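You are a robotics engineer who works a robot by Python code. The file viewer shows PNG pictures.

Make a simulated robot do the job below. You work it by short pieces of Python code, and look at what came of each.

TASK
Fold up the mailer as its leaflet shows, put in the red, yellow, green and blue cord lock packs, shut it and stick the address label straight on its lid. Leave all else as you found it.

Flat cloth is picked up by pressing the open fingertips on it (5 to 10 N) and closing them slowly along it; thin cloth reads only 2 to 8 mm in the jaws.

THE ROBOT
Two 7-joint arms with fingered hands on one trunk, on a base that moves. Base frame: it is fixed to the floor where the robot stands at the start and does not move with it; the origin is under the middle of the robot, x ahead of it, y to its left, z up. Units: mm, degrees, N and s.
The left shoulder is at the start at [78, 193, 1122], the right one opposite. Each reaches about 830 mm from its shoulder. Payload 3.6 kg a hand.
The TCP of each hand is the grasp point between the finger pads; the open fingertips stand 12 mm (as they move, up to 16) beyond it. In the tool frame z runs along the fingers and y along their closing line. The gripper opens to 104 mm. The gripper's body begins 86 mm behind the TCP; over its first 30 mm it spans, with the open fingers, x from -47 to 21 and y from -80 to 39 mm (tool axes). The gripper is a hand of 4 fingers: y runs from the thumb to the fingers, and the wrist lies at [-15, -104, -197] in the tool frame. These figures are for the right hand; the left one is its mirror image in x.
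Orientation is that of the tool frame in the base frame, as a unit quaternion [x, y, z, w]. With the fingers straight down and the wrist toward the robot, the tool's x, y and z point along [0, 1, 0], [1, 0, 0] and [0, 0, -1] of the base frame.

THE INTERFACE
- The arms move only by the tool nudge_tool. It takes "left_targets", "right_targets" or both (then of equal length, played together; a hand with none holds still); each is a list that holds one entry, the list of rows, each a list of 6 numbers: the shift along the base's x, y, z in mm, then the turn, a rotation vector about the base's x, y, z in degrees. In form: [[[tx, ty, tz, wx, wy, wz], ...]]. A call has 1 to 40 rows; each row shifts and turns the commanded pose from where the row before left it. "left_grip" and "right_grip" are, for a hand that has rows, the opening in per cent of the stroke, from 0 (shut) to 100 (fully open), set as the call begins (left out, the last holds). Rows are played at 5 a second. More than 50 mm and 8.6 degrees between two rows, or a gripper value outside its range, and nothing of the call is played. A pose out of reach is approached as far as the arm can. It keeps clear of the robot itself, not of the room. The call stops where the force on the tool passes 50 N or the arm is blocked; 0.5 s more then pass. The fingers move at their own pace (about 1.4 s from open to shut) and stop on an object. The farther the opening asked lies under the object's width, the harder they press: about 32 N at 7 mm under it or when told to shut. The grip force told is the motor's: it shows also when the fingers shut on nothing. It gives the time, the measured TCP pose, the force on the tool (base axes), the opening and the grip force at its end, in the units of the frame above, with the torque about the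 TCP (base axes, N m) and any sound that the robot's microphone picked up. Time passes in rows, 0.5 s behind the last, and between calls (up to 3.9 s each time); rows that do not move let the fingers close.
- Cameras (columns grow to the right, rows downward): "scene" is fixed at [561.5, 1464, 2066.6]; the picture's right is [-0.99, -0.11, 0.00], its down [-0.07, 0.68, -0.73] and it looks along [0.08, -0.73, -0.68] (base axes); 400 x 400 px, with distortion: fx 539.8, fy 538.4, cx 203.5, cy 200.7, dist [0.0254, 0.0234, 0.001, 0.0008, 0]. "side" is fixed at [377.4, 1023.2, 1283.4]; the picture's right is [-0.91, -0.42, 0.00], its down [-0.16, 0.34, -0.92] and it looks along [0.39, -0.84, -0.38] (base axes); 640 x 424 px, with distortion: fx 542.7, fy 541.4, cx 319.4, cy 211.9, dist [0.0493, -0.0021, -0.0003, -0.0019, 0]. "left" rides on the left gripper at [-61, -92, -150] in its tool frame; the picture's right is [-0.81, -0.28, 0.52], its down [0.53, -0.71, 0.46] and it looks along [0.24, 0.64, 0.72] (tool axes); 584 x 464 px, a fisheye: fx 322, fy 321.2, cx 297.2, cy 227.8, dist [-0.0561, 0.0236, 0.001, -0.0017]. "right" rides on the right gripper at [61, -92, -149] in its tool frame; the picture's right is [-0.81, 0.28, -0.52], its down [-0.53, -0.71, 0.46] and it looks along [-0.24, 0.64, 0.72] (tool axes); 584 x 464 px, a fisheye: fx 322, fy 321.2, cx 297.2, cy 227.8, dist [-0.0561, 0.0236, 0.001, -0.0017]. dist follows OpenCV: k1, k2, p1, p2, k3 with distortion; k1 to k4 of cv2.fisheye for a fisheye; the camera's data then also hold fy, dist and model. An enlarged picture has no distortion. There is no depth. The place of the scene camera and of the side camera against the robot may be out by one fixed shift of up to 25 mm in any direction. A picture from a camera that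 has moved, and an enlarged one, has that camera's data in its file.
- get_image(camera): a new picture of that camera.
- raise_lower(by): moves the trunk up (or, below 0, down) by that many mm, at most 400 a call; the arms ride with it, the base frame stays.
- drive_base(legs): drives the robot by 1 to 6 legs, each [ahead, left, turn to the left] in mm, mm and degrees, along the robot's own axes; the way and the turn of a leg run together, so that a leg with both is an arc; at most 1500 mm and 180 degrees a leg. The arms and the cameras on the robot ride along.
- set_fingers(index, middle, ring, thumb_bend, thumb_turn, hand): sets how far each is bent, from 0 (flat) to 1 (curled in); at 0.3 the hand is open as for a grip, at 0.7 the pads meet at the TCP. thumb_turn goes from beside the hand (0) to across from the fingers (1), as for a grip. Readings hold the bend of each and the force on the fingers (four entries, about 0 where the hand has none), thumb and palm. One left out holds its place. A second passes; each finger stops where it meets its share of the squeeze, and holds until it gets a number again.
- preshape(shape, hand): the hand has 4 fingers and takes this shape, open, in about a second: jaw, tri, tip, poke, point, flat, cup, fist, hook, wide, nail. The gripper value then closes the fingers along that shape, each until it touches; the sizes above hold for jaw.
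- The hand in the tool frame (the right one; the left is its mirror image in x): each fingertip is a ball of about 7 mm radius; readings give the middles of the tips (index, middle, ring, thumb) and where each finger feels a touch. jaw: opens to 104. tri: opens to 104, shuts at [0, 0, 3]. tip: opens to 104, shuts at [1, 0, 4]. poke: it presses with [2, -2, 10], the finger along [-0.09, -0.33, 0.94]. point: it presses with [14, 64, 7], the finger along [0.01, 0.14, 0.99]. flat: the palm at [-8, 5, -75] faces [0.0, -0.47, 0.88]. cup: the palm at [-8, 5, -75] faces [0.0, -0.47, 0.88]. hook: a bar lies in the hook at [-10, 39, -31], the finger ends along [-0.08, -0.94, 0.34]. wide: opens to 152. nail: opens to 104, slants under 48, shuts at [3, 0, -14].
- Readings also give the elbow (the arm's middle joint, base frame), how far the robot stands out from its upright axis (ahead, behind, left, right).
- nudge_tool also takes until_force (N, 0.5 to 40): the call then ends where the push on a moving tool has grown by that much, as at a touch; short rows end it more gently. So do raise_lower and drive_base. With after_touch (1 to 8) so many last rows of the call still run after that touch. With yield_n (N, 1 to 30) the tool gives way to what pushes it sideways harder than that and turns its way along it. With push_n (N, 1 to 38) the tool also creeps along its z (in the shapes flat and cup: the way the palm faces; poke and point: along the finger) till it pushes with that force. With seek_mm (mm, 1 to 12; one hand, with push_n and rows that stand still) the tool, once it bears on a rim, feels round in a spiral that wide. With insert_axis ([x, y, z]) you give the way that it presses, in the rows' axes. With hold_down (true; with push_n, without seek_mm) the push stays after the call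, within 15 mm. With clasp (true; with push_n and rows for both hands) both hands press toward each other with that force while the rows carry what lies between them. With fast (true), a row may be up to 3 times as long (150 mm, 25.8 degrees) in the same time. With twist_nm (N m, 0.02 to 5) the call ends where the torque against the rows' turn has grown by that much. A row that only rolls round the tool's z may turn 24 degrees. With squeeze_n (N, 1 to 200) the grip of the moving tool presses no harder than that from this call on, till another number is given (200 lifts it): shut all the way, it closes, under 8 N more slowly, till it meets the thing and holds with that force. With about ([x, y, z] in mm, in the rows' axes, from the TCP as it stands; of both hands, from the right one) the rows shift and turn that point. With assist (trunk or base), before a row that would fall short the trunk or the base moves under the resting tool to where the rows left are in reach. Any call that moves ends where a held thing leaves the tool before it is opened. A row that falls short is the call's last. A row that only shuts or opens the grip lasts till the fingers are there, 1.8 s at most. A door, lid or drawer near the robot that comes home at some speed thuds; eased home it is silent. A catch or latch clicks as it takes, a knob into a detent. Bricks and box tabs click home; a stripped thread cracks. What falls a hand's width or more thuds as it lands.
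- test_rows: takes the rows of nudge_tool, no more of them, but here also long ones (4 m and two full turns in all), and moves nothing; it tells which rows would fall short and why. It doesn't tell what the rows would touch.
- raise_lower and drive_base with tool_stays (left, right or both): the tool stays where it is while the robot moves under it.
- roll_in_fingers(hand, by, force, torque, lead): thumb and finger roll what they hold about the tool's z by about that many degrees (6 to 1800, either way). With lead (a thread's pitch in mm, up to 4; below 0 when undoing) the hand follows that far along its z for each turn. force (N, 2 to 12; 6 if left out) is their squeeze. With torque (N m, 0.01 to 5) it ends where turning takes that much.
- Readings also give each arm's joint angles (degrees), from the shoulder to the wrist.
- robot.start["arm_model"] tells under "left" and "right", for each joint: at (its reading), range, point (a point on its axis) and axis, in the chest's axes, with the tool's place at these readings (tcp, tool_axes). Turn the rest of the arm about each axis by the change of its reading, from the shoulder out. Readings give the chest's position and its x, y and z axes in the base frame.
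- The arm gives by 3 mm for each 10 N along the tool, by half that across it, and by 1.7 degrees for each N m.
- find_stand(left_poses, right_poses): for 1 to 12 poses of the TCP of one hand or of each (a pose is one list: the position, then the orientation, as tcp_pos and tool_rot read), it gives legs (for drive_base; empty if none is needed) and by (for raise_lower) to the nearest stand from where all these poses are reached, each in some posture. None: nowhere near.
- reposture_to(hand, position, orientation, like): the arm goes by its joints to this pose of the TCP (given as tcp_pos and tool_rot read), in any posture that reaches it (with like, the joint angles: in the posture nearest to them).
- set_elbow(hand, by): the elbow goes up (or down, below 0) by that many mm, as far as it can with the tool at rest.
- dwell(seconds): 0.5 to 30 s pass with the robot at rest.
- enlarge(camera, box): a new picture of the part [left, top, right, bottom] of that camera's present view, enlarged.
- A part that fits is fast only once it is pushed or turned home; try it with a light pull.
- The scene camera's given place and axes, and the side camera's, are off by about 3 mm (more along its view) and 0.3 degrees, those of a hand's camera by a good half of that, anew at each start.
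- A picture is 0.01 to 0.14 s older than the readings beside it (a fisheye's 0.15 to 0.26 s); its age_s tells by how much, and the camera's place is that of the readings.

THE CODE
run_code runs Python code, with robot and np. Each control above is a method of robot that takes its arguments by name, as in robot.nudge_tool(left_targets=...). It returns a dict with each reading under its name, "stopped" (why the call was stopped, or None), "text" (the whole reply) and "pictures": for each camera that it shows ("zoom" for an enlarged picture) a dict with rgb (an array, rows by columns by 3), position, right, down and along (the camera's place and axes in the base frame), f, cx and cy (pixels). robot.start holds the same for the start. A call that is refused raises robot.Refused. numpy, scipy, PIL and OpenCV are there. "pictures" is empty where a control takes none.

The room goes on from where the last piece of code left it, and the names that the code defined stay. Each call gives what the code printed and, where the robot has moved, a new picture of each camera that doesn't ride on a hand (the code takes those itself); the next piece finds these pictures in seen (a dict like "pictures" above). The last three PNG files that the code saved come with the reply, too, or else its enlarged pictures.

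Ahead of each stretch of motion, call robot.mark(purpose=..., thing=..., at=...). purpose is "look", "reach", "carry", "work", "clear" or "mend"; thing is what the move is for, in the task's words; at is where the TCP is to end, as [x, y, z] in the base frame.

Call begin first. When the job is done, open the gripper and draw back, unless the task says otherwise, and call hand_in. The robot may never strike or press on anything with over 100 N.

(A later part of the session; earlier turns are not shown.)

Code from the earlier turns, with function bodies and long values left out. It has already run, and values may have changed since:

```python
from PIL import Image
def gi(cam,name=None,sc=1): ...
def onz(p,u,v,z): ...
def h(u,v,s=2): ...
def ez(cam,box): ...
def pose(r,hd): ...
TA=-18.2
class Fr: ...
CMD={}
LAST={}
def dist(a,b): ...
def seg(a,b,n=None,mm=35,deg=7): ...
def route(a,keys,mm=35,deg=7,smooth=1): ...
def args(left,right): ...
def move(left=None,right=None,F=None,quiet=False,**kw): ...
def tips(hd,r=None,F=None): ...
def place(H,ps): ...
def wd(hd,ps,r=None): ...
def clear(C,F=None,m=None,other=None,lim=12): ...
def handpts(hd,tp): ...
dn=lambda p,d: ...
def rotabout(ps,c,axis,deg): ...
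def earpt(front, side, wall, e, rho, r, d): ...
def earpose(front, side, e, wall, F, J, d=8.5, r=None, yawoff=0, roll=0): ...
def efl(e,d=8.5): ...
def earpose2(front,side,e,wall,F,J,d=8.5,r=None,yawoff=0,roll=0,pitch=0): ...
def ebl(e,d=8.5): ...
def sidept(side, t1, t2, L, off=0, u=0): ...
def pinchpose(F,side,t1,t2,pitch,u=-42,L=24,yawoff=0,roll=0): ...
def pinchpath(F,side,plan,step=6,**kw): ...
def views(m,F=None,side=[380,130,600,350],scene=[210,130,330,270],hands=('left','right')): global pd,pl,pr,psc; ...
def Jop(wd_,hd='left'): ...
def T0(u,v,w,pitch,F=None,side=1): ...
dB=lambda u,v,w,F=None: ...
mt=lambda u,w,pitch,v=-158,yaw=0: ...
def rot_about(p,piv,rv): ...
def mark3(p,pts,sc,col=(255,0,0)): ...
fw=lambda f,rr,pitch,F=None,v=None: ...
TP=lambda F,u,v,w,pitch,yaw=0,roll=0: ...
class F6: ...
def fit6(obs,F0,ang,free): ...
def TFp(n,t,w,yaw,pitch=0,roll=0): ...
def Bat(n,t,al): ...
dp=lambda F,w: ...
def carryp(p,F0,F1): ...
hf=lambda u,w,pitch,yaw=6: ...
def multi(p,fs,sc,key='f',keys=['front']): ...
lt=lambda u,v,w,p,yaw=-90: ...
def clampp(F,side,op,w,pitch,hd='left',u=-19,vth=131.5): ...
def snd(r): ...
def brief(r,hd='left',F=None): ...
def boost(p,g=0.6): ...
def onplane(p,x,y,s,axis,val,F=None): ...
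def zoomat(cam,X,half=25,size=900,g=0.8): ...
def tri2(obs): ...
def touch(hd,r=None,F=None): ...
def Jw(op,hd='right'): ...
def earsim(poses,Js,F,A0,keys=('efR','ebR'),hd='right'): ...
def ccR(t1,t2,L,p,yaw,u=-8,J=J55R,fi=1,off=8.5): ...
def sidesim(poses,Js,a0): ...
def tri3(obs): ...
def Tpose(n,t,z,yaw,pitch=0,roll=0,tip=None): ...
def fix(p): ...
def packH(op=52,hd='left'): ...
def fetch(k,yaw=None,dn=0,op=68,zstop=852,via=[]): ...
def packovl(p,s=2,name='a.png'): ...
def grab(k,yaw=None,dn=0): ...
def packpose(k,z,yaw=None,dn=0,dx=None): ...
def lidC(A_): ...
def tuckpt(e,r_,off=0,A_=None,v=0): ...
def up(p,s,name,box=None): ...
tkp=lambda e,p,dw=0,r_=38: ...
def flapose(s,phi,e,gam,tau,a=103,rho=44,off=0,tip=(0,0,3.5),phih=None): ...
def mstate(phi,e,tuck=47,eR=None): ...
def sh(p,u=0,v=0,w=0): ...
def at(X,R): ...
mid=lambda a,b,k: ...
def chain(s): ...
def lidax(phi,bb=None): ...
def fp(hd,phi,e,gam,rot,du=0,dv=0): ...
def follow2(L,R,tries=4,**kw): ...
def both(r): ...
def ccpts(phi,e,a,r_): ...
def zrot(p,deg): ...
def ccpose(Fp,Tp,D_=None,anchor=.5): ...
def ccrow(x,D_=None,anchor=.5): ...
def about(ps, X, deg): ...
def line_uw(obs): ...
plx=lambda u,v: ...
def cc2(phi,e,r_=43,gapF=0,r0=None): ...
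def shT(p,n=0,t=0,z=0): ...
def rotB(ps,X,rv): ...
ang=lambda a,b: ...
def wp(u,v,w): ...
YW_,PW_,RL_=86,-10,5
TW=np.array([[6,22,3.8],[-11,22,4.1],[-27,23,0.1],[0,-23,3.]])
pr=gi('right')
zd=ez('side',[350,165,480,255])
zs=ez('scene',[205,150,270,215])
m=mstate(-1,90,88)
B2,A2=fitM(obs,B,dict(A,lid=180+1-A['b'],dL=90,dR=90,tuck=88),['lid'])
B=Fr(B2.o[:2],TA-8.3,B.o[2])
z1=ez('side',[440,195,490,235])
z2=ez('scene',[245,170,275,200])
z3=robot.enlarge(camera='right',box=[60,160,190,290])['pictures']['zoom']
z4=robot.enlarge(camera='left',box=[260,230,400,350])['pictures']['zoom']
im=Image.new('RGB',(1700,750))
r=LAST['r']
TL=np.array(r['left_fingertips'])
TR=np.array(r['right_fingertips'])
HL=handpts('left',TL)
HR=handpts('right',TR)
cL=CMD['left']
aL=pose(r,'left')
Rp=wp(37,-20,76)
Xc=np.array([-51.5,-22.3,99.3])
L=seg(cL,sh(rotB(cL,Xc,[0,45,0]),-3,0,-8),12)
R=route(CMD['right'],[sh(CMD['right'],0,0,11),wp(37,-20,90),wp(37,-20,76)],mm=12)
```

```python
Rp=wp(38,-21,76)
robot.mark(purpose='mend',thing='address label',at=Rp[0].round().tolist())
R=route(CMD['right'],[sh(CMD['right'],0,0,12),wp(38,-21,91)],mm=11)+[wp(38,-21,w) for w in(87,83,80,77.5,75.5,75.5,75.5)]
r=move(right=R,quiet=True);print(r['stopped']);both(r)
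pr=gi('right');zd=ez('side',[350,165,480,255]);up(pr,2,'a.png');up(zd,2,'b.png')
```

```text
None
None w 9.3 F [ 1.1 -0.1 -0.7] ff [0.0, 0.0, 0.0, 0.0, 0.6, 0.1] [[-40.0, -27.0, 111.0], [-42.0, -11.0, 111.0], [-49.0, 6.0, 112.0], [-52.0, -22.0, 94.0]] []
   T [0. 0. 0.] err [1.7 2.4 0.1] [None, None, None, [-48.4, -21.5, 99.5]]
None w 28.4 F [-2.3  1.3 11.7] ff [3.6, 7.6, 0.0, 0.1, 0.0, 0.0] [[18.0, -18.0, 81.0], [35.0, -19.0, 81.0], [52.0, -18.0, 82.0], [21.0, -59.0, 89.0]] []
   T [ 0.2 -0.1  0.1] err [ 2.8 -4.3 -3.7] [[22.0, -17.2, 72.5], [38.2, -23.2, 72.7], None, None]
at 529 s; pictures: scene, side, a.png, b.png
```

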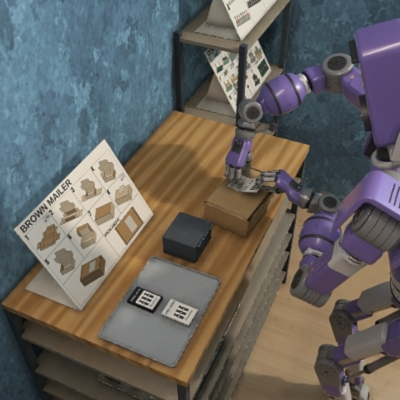

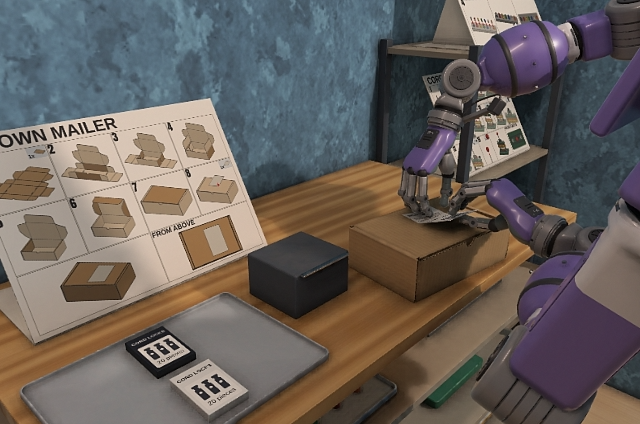

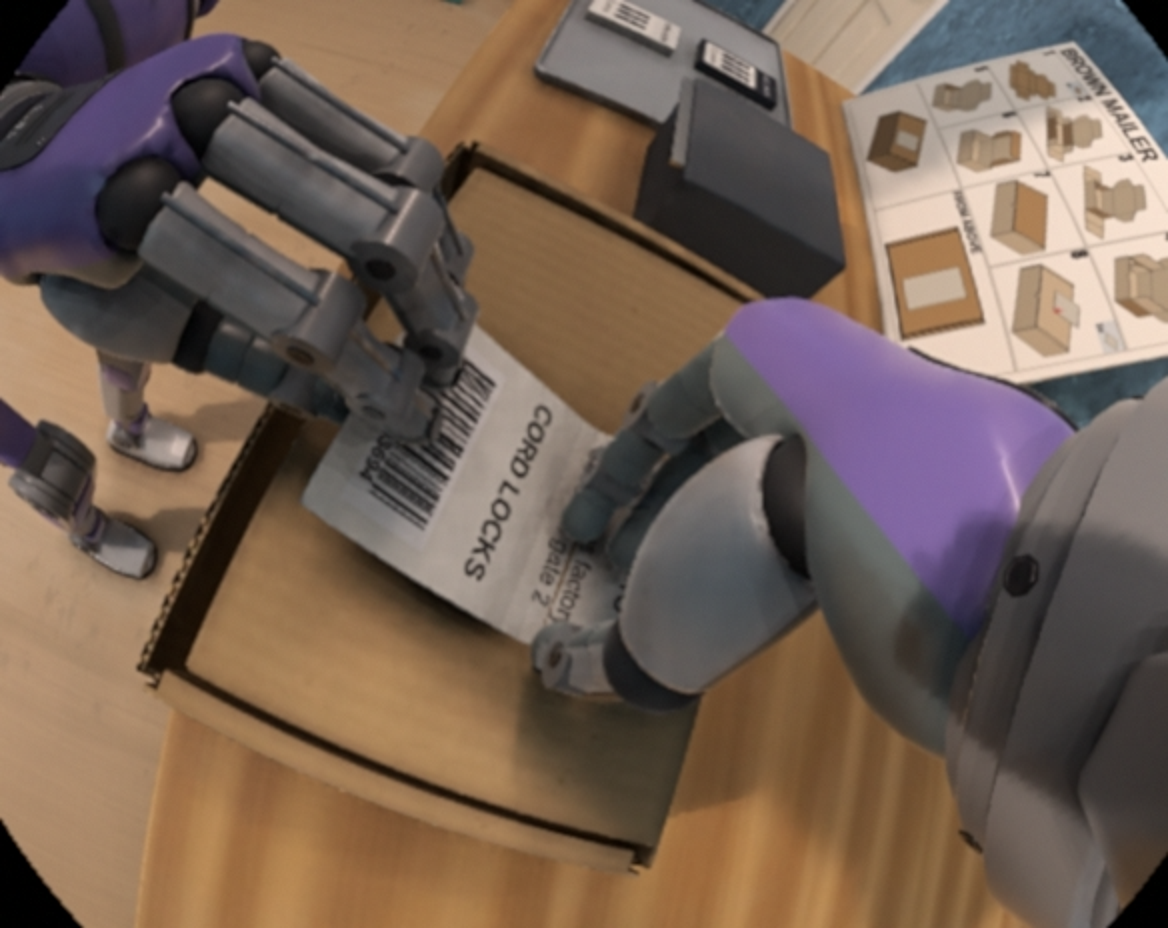

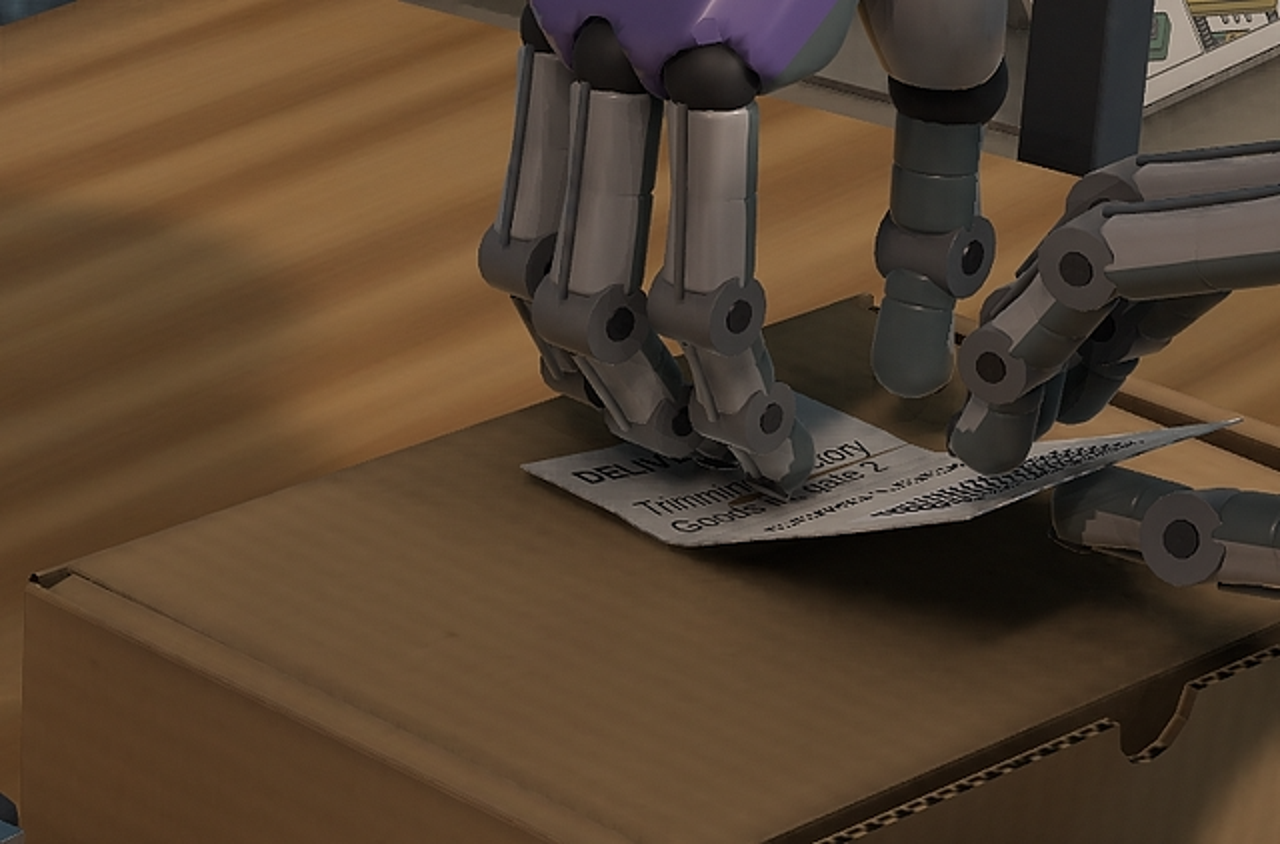

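```python
zs=ez('scene',[215,160,270,205]);z1=ez('side',[395,195,485,235]);up(zs,2.6,'a.png');up(z1,2.2,'b.png');print(zs['rgb'].shape,z1['rgb'].shape)
z4=robot.enlarge(camera='left',box=[260,230,420,350])['pictures']['zoom'];up(z4,1.8,'c.png')
```

```text
(400, 400, 3) (422, 640, 3)
at 529 s; pictures: a.png, b.png, c.png
```

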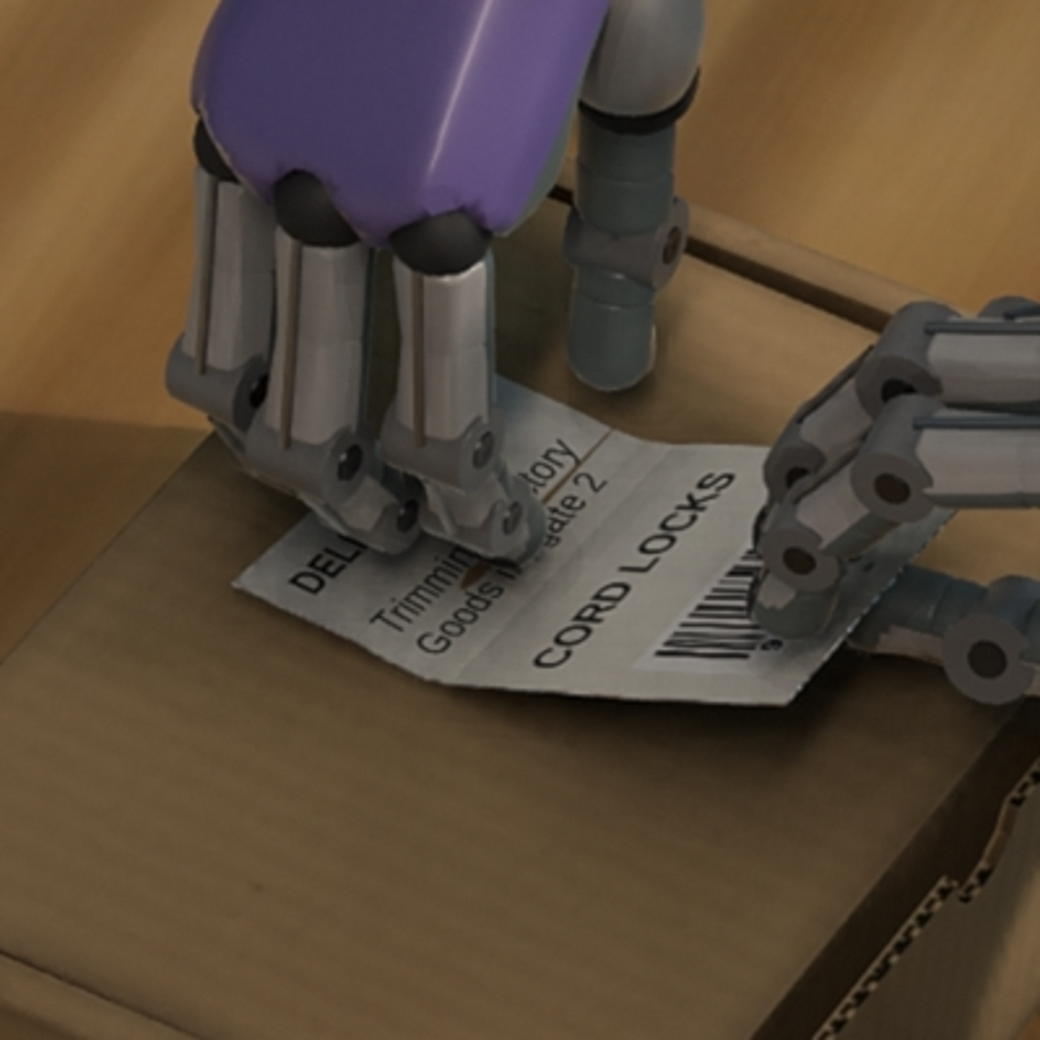

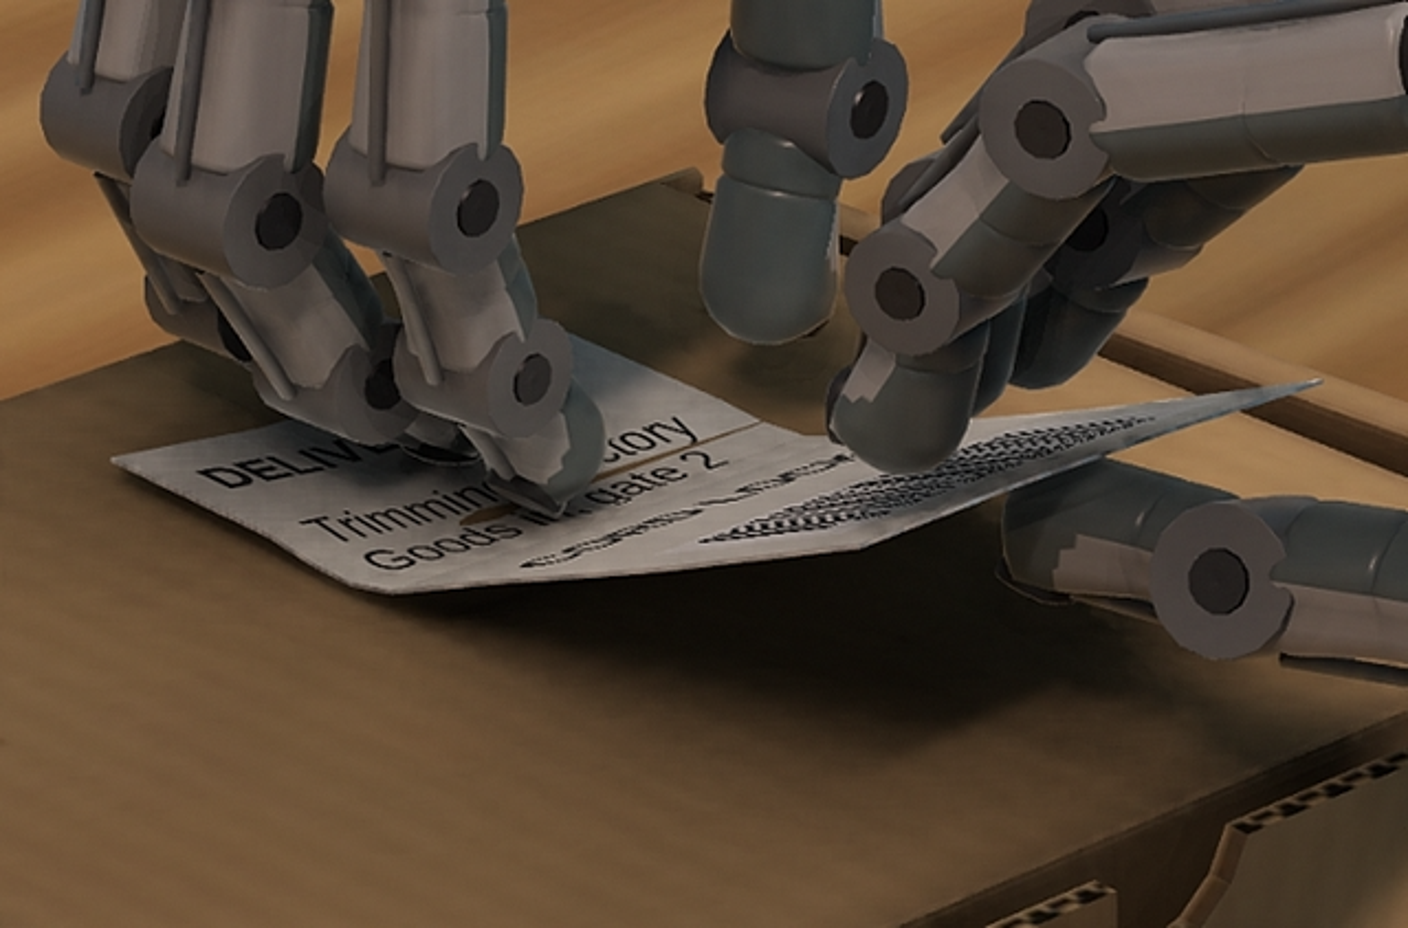

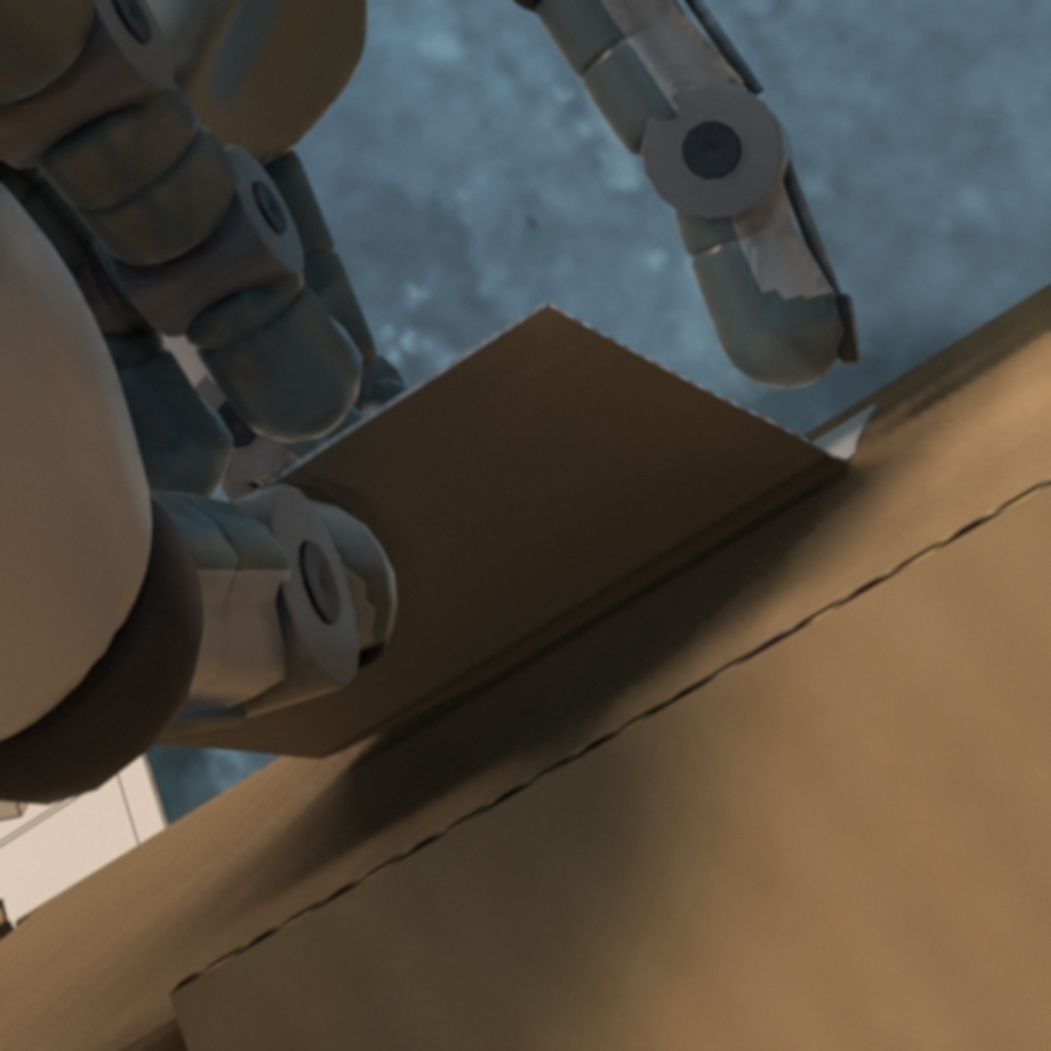

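```python
cL=CMD['left'];Xc=np.array([-48.4,-21.5,99.5])+(B.inv(cL[0])-B.inv(pose(LAST['r'],'left')[0]))
L=[sh(rotB(cL,Xc,[0,40*s,0]),-4.5*s,0,-9*s) for s in np.linspace(.1,1,10)]
L+=[sh(L[-1],-1.5*k,0,0) for k in range(1,8)]
L+=[L[-1]]
print(robot.test_rows(**args(L,None)[0])['text'])
TL=np.array(LAST['r']['left_fingertips'])
for p in L[9::7]:print(B.inv(p[0]+p[1].apply(TL)).round(1).tolist(),clear(place(HL,p),B,m,other=place(HR,CMD['right'])))
robot.mark(purpose='mend',thing='address label',at=L[-1][0].round().tolist())
r=move(left=L,quiet=True,until_force=7);print(r['stopped']);both(r)
pr=gi('right');zd=ez('side',[380,175,500,255]);up(pr,2,'a.png');up(zd,2,'b.png')
```

```text
every row is in reach
left fingertips at the last pose, as now bent (base frame): [[507.0, 143.0, 917.0], [514.0, 159.0, 919.0], [516.0, 175.0, 924.0], [491.0, 157.0, 912.0]]
[[-37.9, -24.9, 93.9], [-39.0, -8.2, 95.2], [-43.7, 8.3, 100.1], [-57.7, -19.2, 88.4]] ['lid:thumbD 8', 'OTHER:middleP 36']
[[-48.4, -24.9, 93.9], [-49.5, -8.2, 95.2], [-54.2, 8.3, 100.1], [-68.2, -19.2, 88.4]] ['front:thumbD 11', 'lid:thumbD 8', 'tuck:thumbD 8']
None
None w 11.4 F [-0.3  0.3  0.4] ff [0.1, 0.0, 0.0, 0.0, 0.0, 0.0] [[-47.0, -25.0, 95.0], [-48.0, -9.0, 97.0], [-50.0, 7.0, 102.0], [-71.0, -20.0, 88.0]] []
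   T [ 0. -0.  0.] err [ 1.   0.2 -0.6] None
None w 29.7 F [-3.2 -1.8 13.2] ff [0.1, 13.3, 0.0, 0.1, 0.1, 0.0] [[19.0, -19.0, 82.0], [37.0, -20.0, 81.0], [53.0, -20.0, 83.0], [22.0, -61.0, 90.0]] []
   T [ 0.2 -0.2  0. ] err [ 1.7 -2.2 -4.7] [None, [39.8, -23.3, 72.6], None, None]
at 534 s; pictures: scene, side, a.png, b.png
```

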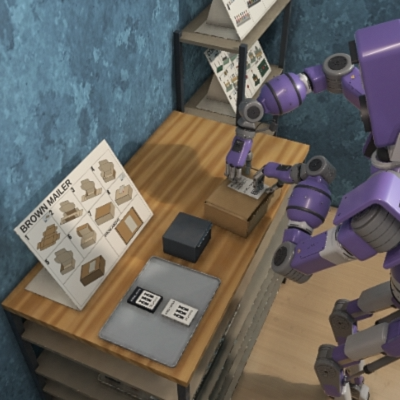

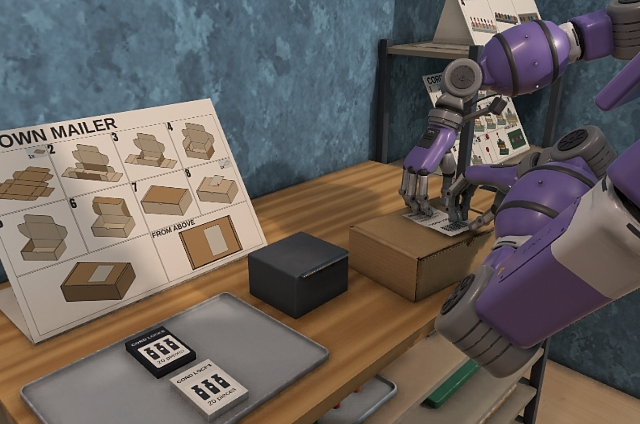

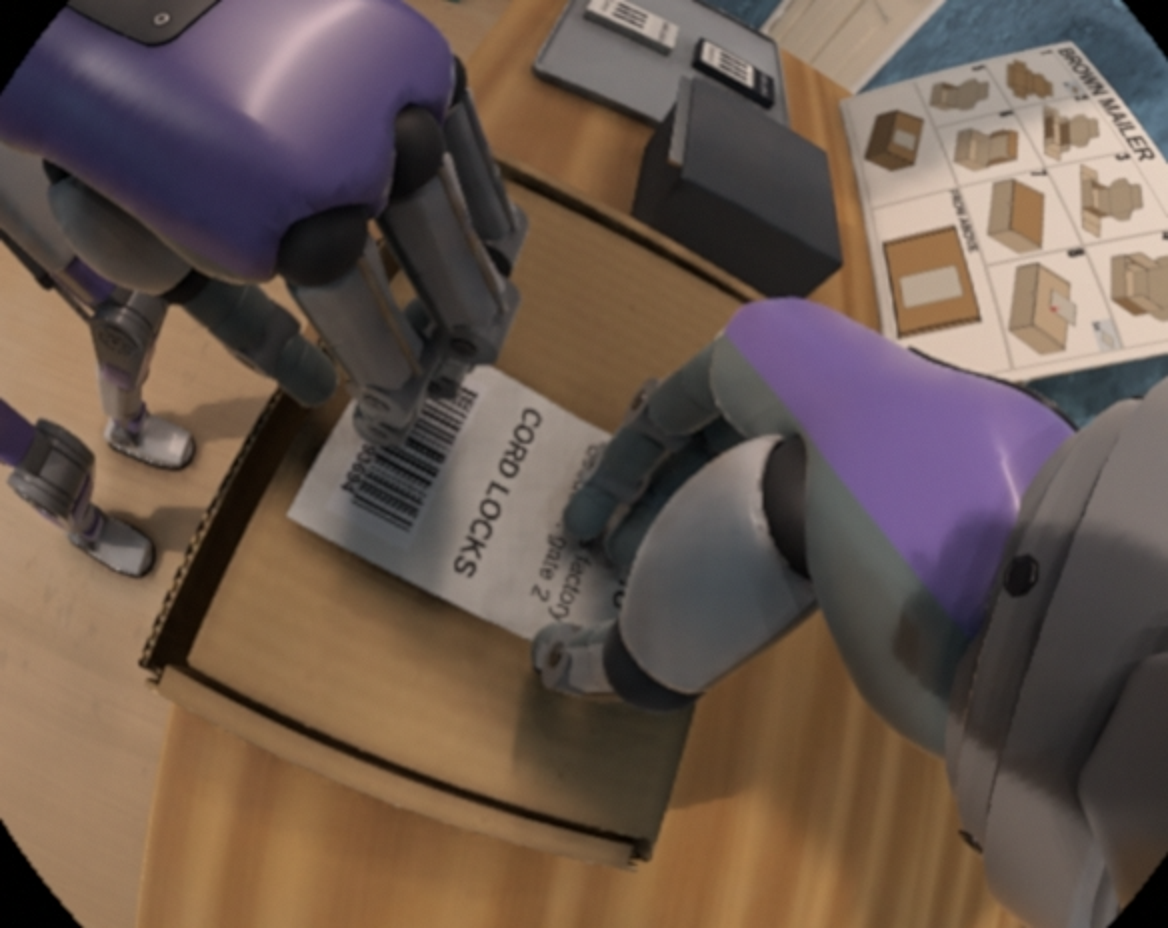

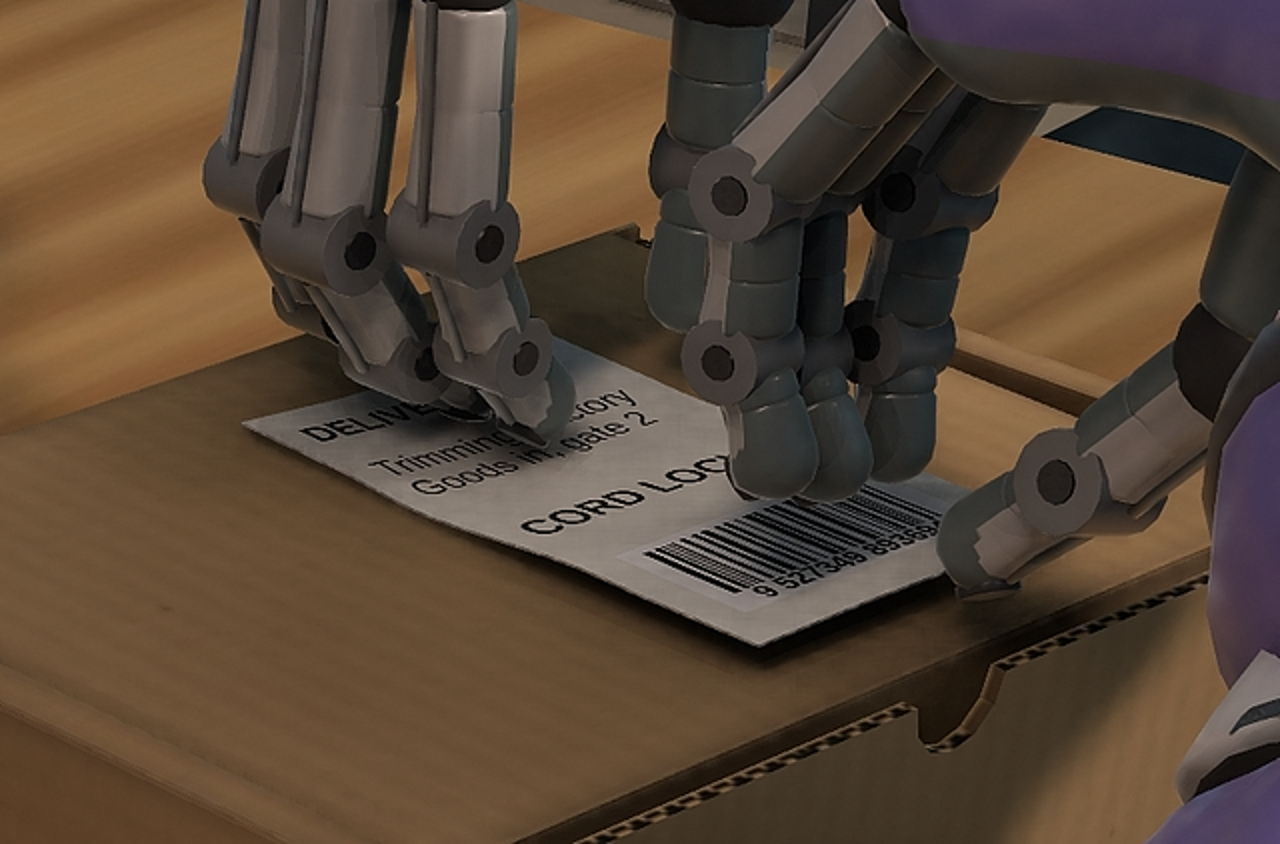

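```python
zs=ez('scene',[205,150,270,215]);up(zs,2.5,'c.png')
for nm,(p,u,v,s,w) in dict(farL=(zd,242,424,2,75.5),nearL=(zd,759,646,2,78),nearR=(pr,289,515,2,78),wRF=(pr,140,664,2,73.5),lidRF=(pr,188,666,2,73),RB=(pr,650,858,2,74.5),RBd=(zd,636,224,2,75.5)).items():
    print(nm,B.inv(onz(p,*h(u,v,s),B.o[2]+w)).round(1))
r=LAST['r'];TL=np.array(r['left_fingertips']);HL=handpts('left',TL)
cL=CMD['left'];tl=B.inv(cL[0]+cL[1].apply(TL[3]));print(tl)
La=sh(cL,*(np.array([-48,80,79])-tl))
for u,v in((38,-21),(-50,-21),(-50,6),(50,6),(50,-48),(-50,-48)):
    print(u,v,clear(place(HL,La),other=place(HR,wp(u,v,78))),wd('right',[wp(u,v,78)]))
print(robot.test_rows(**args(seg(cL,La),None)[0])['text'])
R=route(CMD['right'],[wp(u,v,78) for u,v in((-50,-21),(-50,6),(50,6),(50,-48),(-50,-48))],mm=12)
print(len(R),robot.test_rows(**args(None,R)[0])['text'])
```

```text
farL [57.  14.3 75.5]
nearL [-60.5  21.4  78. ]
nearR [-60.  -56.6  78. ]
wRF [ -82.8 -116.3   73.5]
lidRF [ -69.4 -109.4   73. ]
RB [  79.6 -114.1   74.5]
RBd [  78.7 -115.6   75.5]
[-70.4 -19.5  86.9]
38 -21 [] [473]
-50 -21 ['OTHER:palm 35'] [386]
-50 6 ['OTHER:palm 9'] [389]
50 6 [] [487]
50 -48 [] [484]
-50 -48 [] [385]
every row is in reach
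left fingertips at the last pose, as now bent (base frame): [[573.0, 221.0, 910.0], [580.0, 237.0, 912.0], [585.0, 251.0, 917.0], [554.0, 237.0, 903.0]]
34 every row is in reach
right fingertips at the last pose, as now bent (base frame): [[480.0, 133.0, 901.0], [495.0, 124.0, 900.0], [509.0, 117.0, 902.0], [464.0, 93.0, 910.0]]
at 534 s; pictures: scene, side, c.png
```

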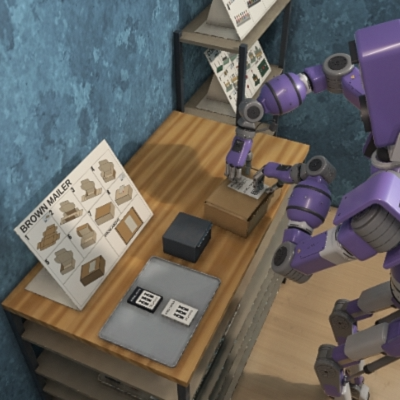

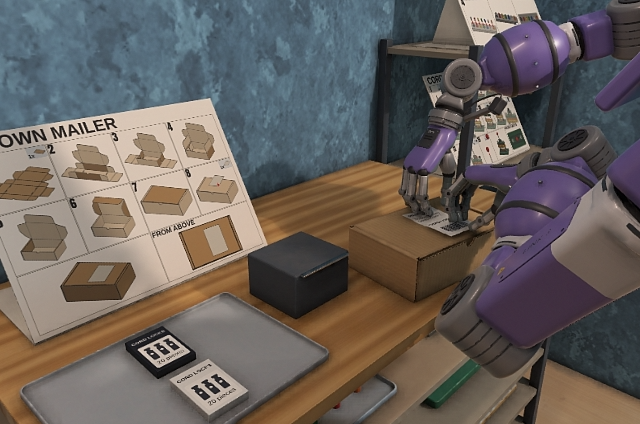

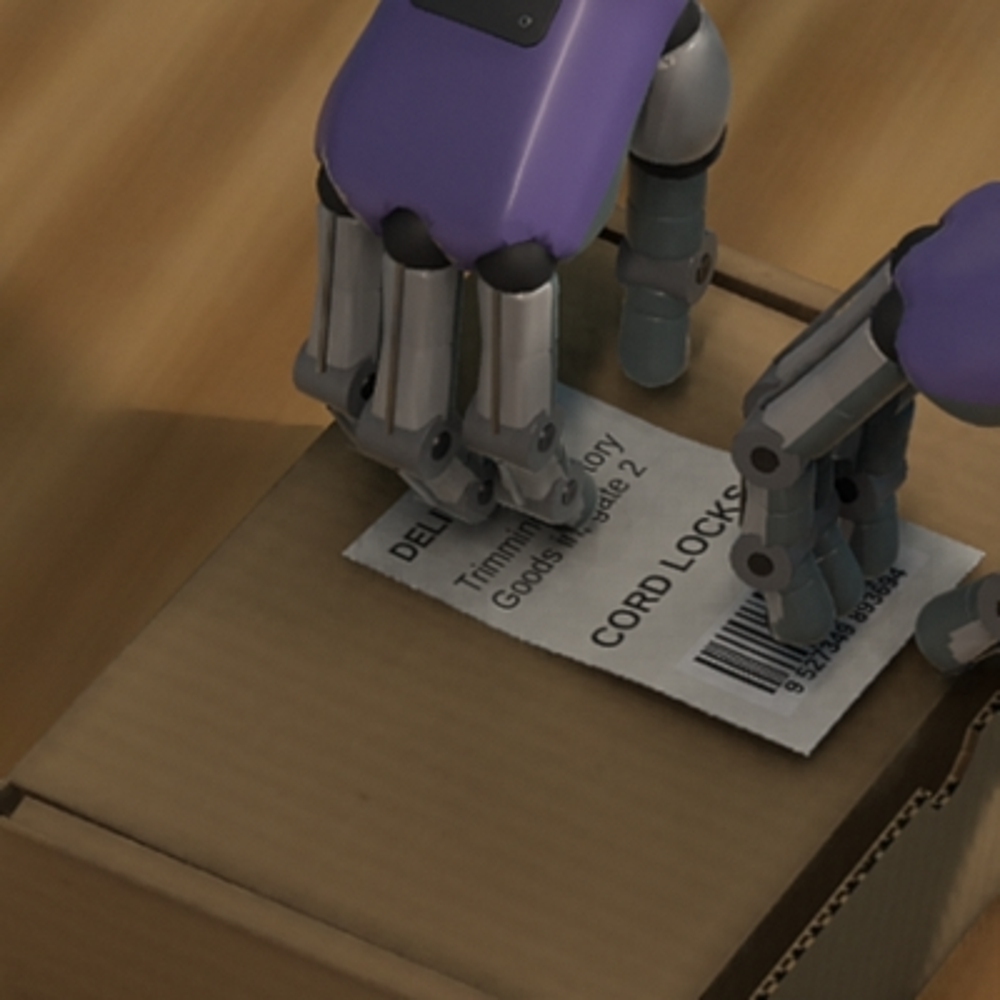

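```python
for nm,o in dict(farL=((zd,242,424,2),(zs,342,553,2.5)),nearL=((zd,759,646,2),(zs,808,755,2.5)),nearR=((pr,289,515,2),(zs,987,553,2.5))).items():
    print(nm,tri2(o).round(1))
for nm,(u,v,w) in dict(farL=(342,553,76),nearL=(808,755,78),nearR=(987,553,78),LB=(12,780,76)).items():print(nm,B.inv(onz(zs,*h(u,v,2.5),B.o[2]+w)).round(1))
for (at_,yaw,pit,rol) in(([-45,92,79],0,25,0),([-45,92,79],-15,25,0),([-45,92,79],-25,28,0),([-45,92,79],-25,28,10),([-45,92,79],-25,28,-10),([-30,92,79],-35,28,0)):
    La=B.pose(at_,yaw,pit,rol,tip=TL[3])
    print(at_,yaw,pit,rol,B.inv(La[0]+La[1].apply(TL)).round().tolist(),wd('left',[La]),[clear(place(HL,La),other=place(HR,wp(u,v,78))) for u,v in((-50,-21),(-50,4),(0,4))],robot.test_rows(**args(seg(cL,La),None)[0])['text'][:30])
```

```text
farL [54.2 17.1 77.3]
nearL [-59.8  19.9  77.4]
nearR [-60.9 -56.8  77.3]
farL [54.8 15.5 76. ]
nearL [-60.2  20.   78. ]
nearR [-62.  -56.5  78. ]
LB [ 75.9 113.5  76. ]
[-45, 92, 79] 0 25 0 [[-21.0, 86.0, 89.0], [-22.0, 103.0, 89.0], [-23.0, 119.0, 92.0], [-45.0, 92.0, 79.0]] [325] [[], ['OTHER:palm 31'], []] every row is in reach
left fin
[-45, 92, 79] -15 25 0 [[-24.0, 80.0, 89.0], [-20.0, 96.0, 89.0], [-17.0, 112.0, 92.0], [-45.0, 92.0, 79.0]] [317] [[], ['OTHER:indexM 30'], []] every row is in reach
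left fin
[-45, 92, 79] -25 28 0 [[-26.0, 77.0, 90.0], [-20.0, 92.0, 90.0], [-15.0, 107.0, 93.0], [-45.0, 92.0, 79.0]] [320] [[], ['OTHER:indexM 28'], ['OTHER:middleM 40']] every row is in reach
left fin
[-45, 92, 79] -25 28 10 [[-26.0, 77.0, 89.0], [-21.0, 92.0, 92.0], [-17.0, 108.0, 97.0], [-45.0, 92.0, 79.0]] [315] [[], ['OTHER:indexP 22'], ['OTHER:middleM 38']] every row is in reach
left fin
[-45, 92, 79] -25 28 -10 [[-27.0, 77.0, 91.0], [-19.0, 91.0, 89.0], [-13.0, 107.0, 89.0], [-45.0, 92.0, 79.0]] [332] [[], ['OTHER:indexM 31'], []] every row is in reach
left fin
[-30, 92, 79] -35 28 0 [[-14.0, 74.0, 90.0], [-5.0, 88.0, 90.0], [3.0, 102.0, 93.0], [-30.0, 92.0, 79.0]] [344] [[], ['OTHER:indexM 30'], ['OTHER:middleM 31']] every row is in reach
left fin
at 534 s; pictures: scene, side
```

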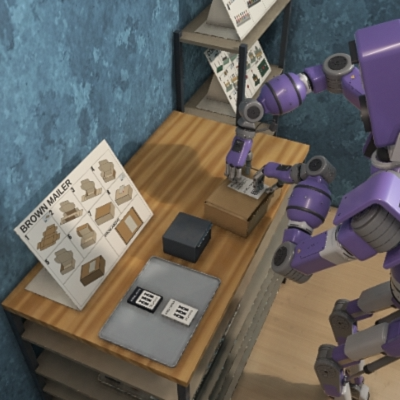

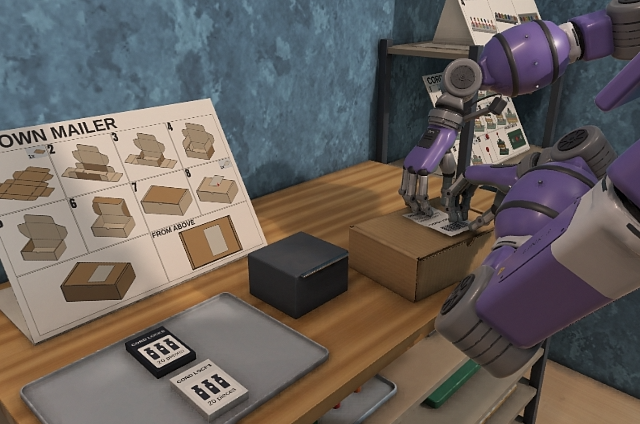

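```python
def lp(u,v,w): return B.pose([u,v,w],0,25,0,tip=TL[3])
def wi(u,v,dw=0): return B.pose([u,v,77.2+(u-19)*0.017+dw],YW_,PW_,1,tip=TW[0])
L=route(CMD['left'],[lp(-66,0,98),lp(-47,88,96)],mm=25)+[lp(-45,92,w) for w in(88,82,78,75,75)]
print(robot.test_rows(**args(L,None)[0])['text'][:40])
robot.mark(purpose='reach',thing='mailer lid',at=L[-1][0].round().tolist())
r=move(left=L,quiet=True);print(r['stopped']);both(r)
R=[wi(u,-21) for u in(16,8,-2,-13,-24,-35,-45,-53,-56,-56)]
t=robot.test_rows(**args(None,R)[0])['text'];print(t[:40])
if r['stopped'] is None and 5<r['left_contact_force'][2]<20 and t.startswith('every'):
    robot.mark(purpose='work',thing='address label',at=R[-1][0].round().tolist())
    r=move(right=R,quiet=True);print(r['stopped']);both(r)
pr=gi('right');zs=ez('scene',[205,150,270,215]);zd=ez('side',[370,175,500,260]);up(pr,2,'a.png');up(zd,2,'b.png');up(zs,2.5,'c.png')
```

```text
every row is in reach
left fingertips at
None
None w 11.4 F [-3.8  0.3  7.7] ff [0.1, 0.0, 0.0, 0.0, 7.0, 0.0] [[-22.0, 86.0, 88.0], [-23.0, 102.0, 89.0], [-24.0, 118.0, 92.0], [-45.0, 91.0, 81.0]] []
   T [ 0.   0.1 -0. ] err [ 1.   0.4 -3.8] [None, None, None, [-43.6, 88.7, 70.8]]
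None w 30.2 F [-1.2 -3.  12.8] ff [0.0, 13.1, 0.0, 0.0, 0.0, 0.0] [[19.0, -20.0, 82.0], [37.0, -19.0, 80.0], [53.0, -21.0, 83.0], [22.0, -61.0, 90.0]] []
   T [ 0.2 -0.2 -0. ] err [ 1.6 -1.8 -4.8] [None, [41.0, -23.4, 72.1], None, None]
every row is in reach
right fingertips a
None
None w 12.2 F [0.1 0.  7.7] ff [0.0, 0.1, 0.0, 0.0, 8.3, 0.0] [[-22.0, 86.0, 89.0], [-22.0, 102.0, 90.0], [-24.0, 119.0, 93.0], [-45.0, 92.0, 80.0]] []
   T [-0.   0.1  0. ] err [ 0.4  0.1 -4.5] [None, None, None, [-43.6, 88.3, 70.3]]
None w 29.5 F [2.3 0.9 9.1] ff [0.0, 8.8, 0.0, 0.1, 0.0, 0.0] [[-55.0, -21.0, 79.0], [-38.0, -21.0, 78.0], [-21.0, -21.0, 82.0], [-52.0, -62.0, 88.0]] []
   T [ 0.1 -0.2 -0. ] err [-0.8 -2.2 -2.9] [None, [-34.3, -25.1, 70.8], None, None]
at 538 s; pictures: scene, side, a.png, b.png, c.png
```

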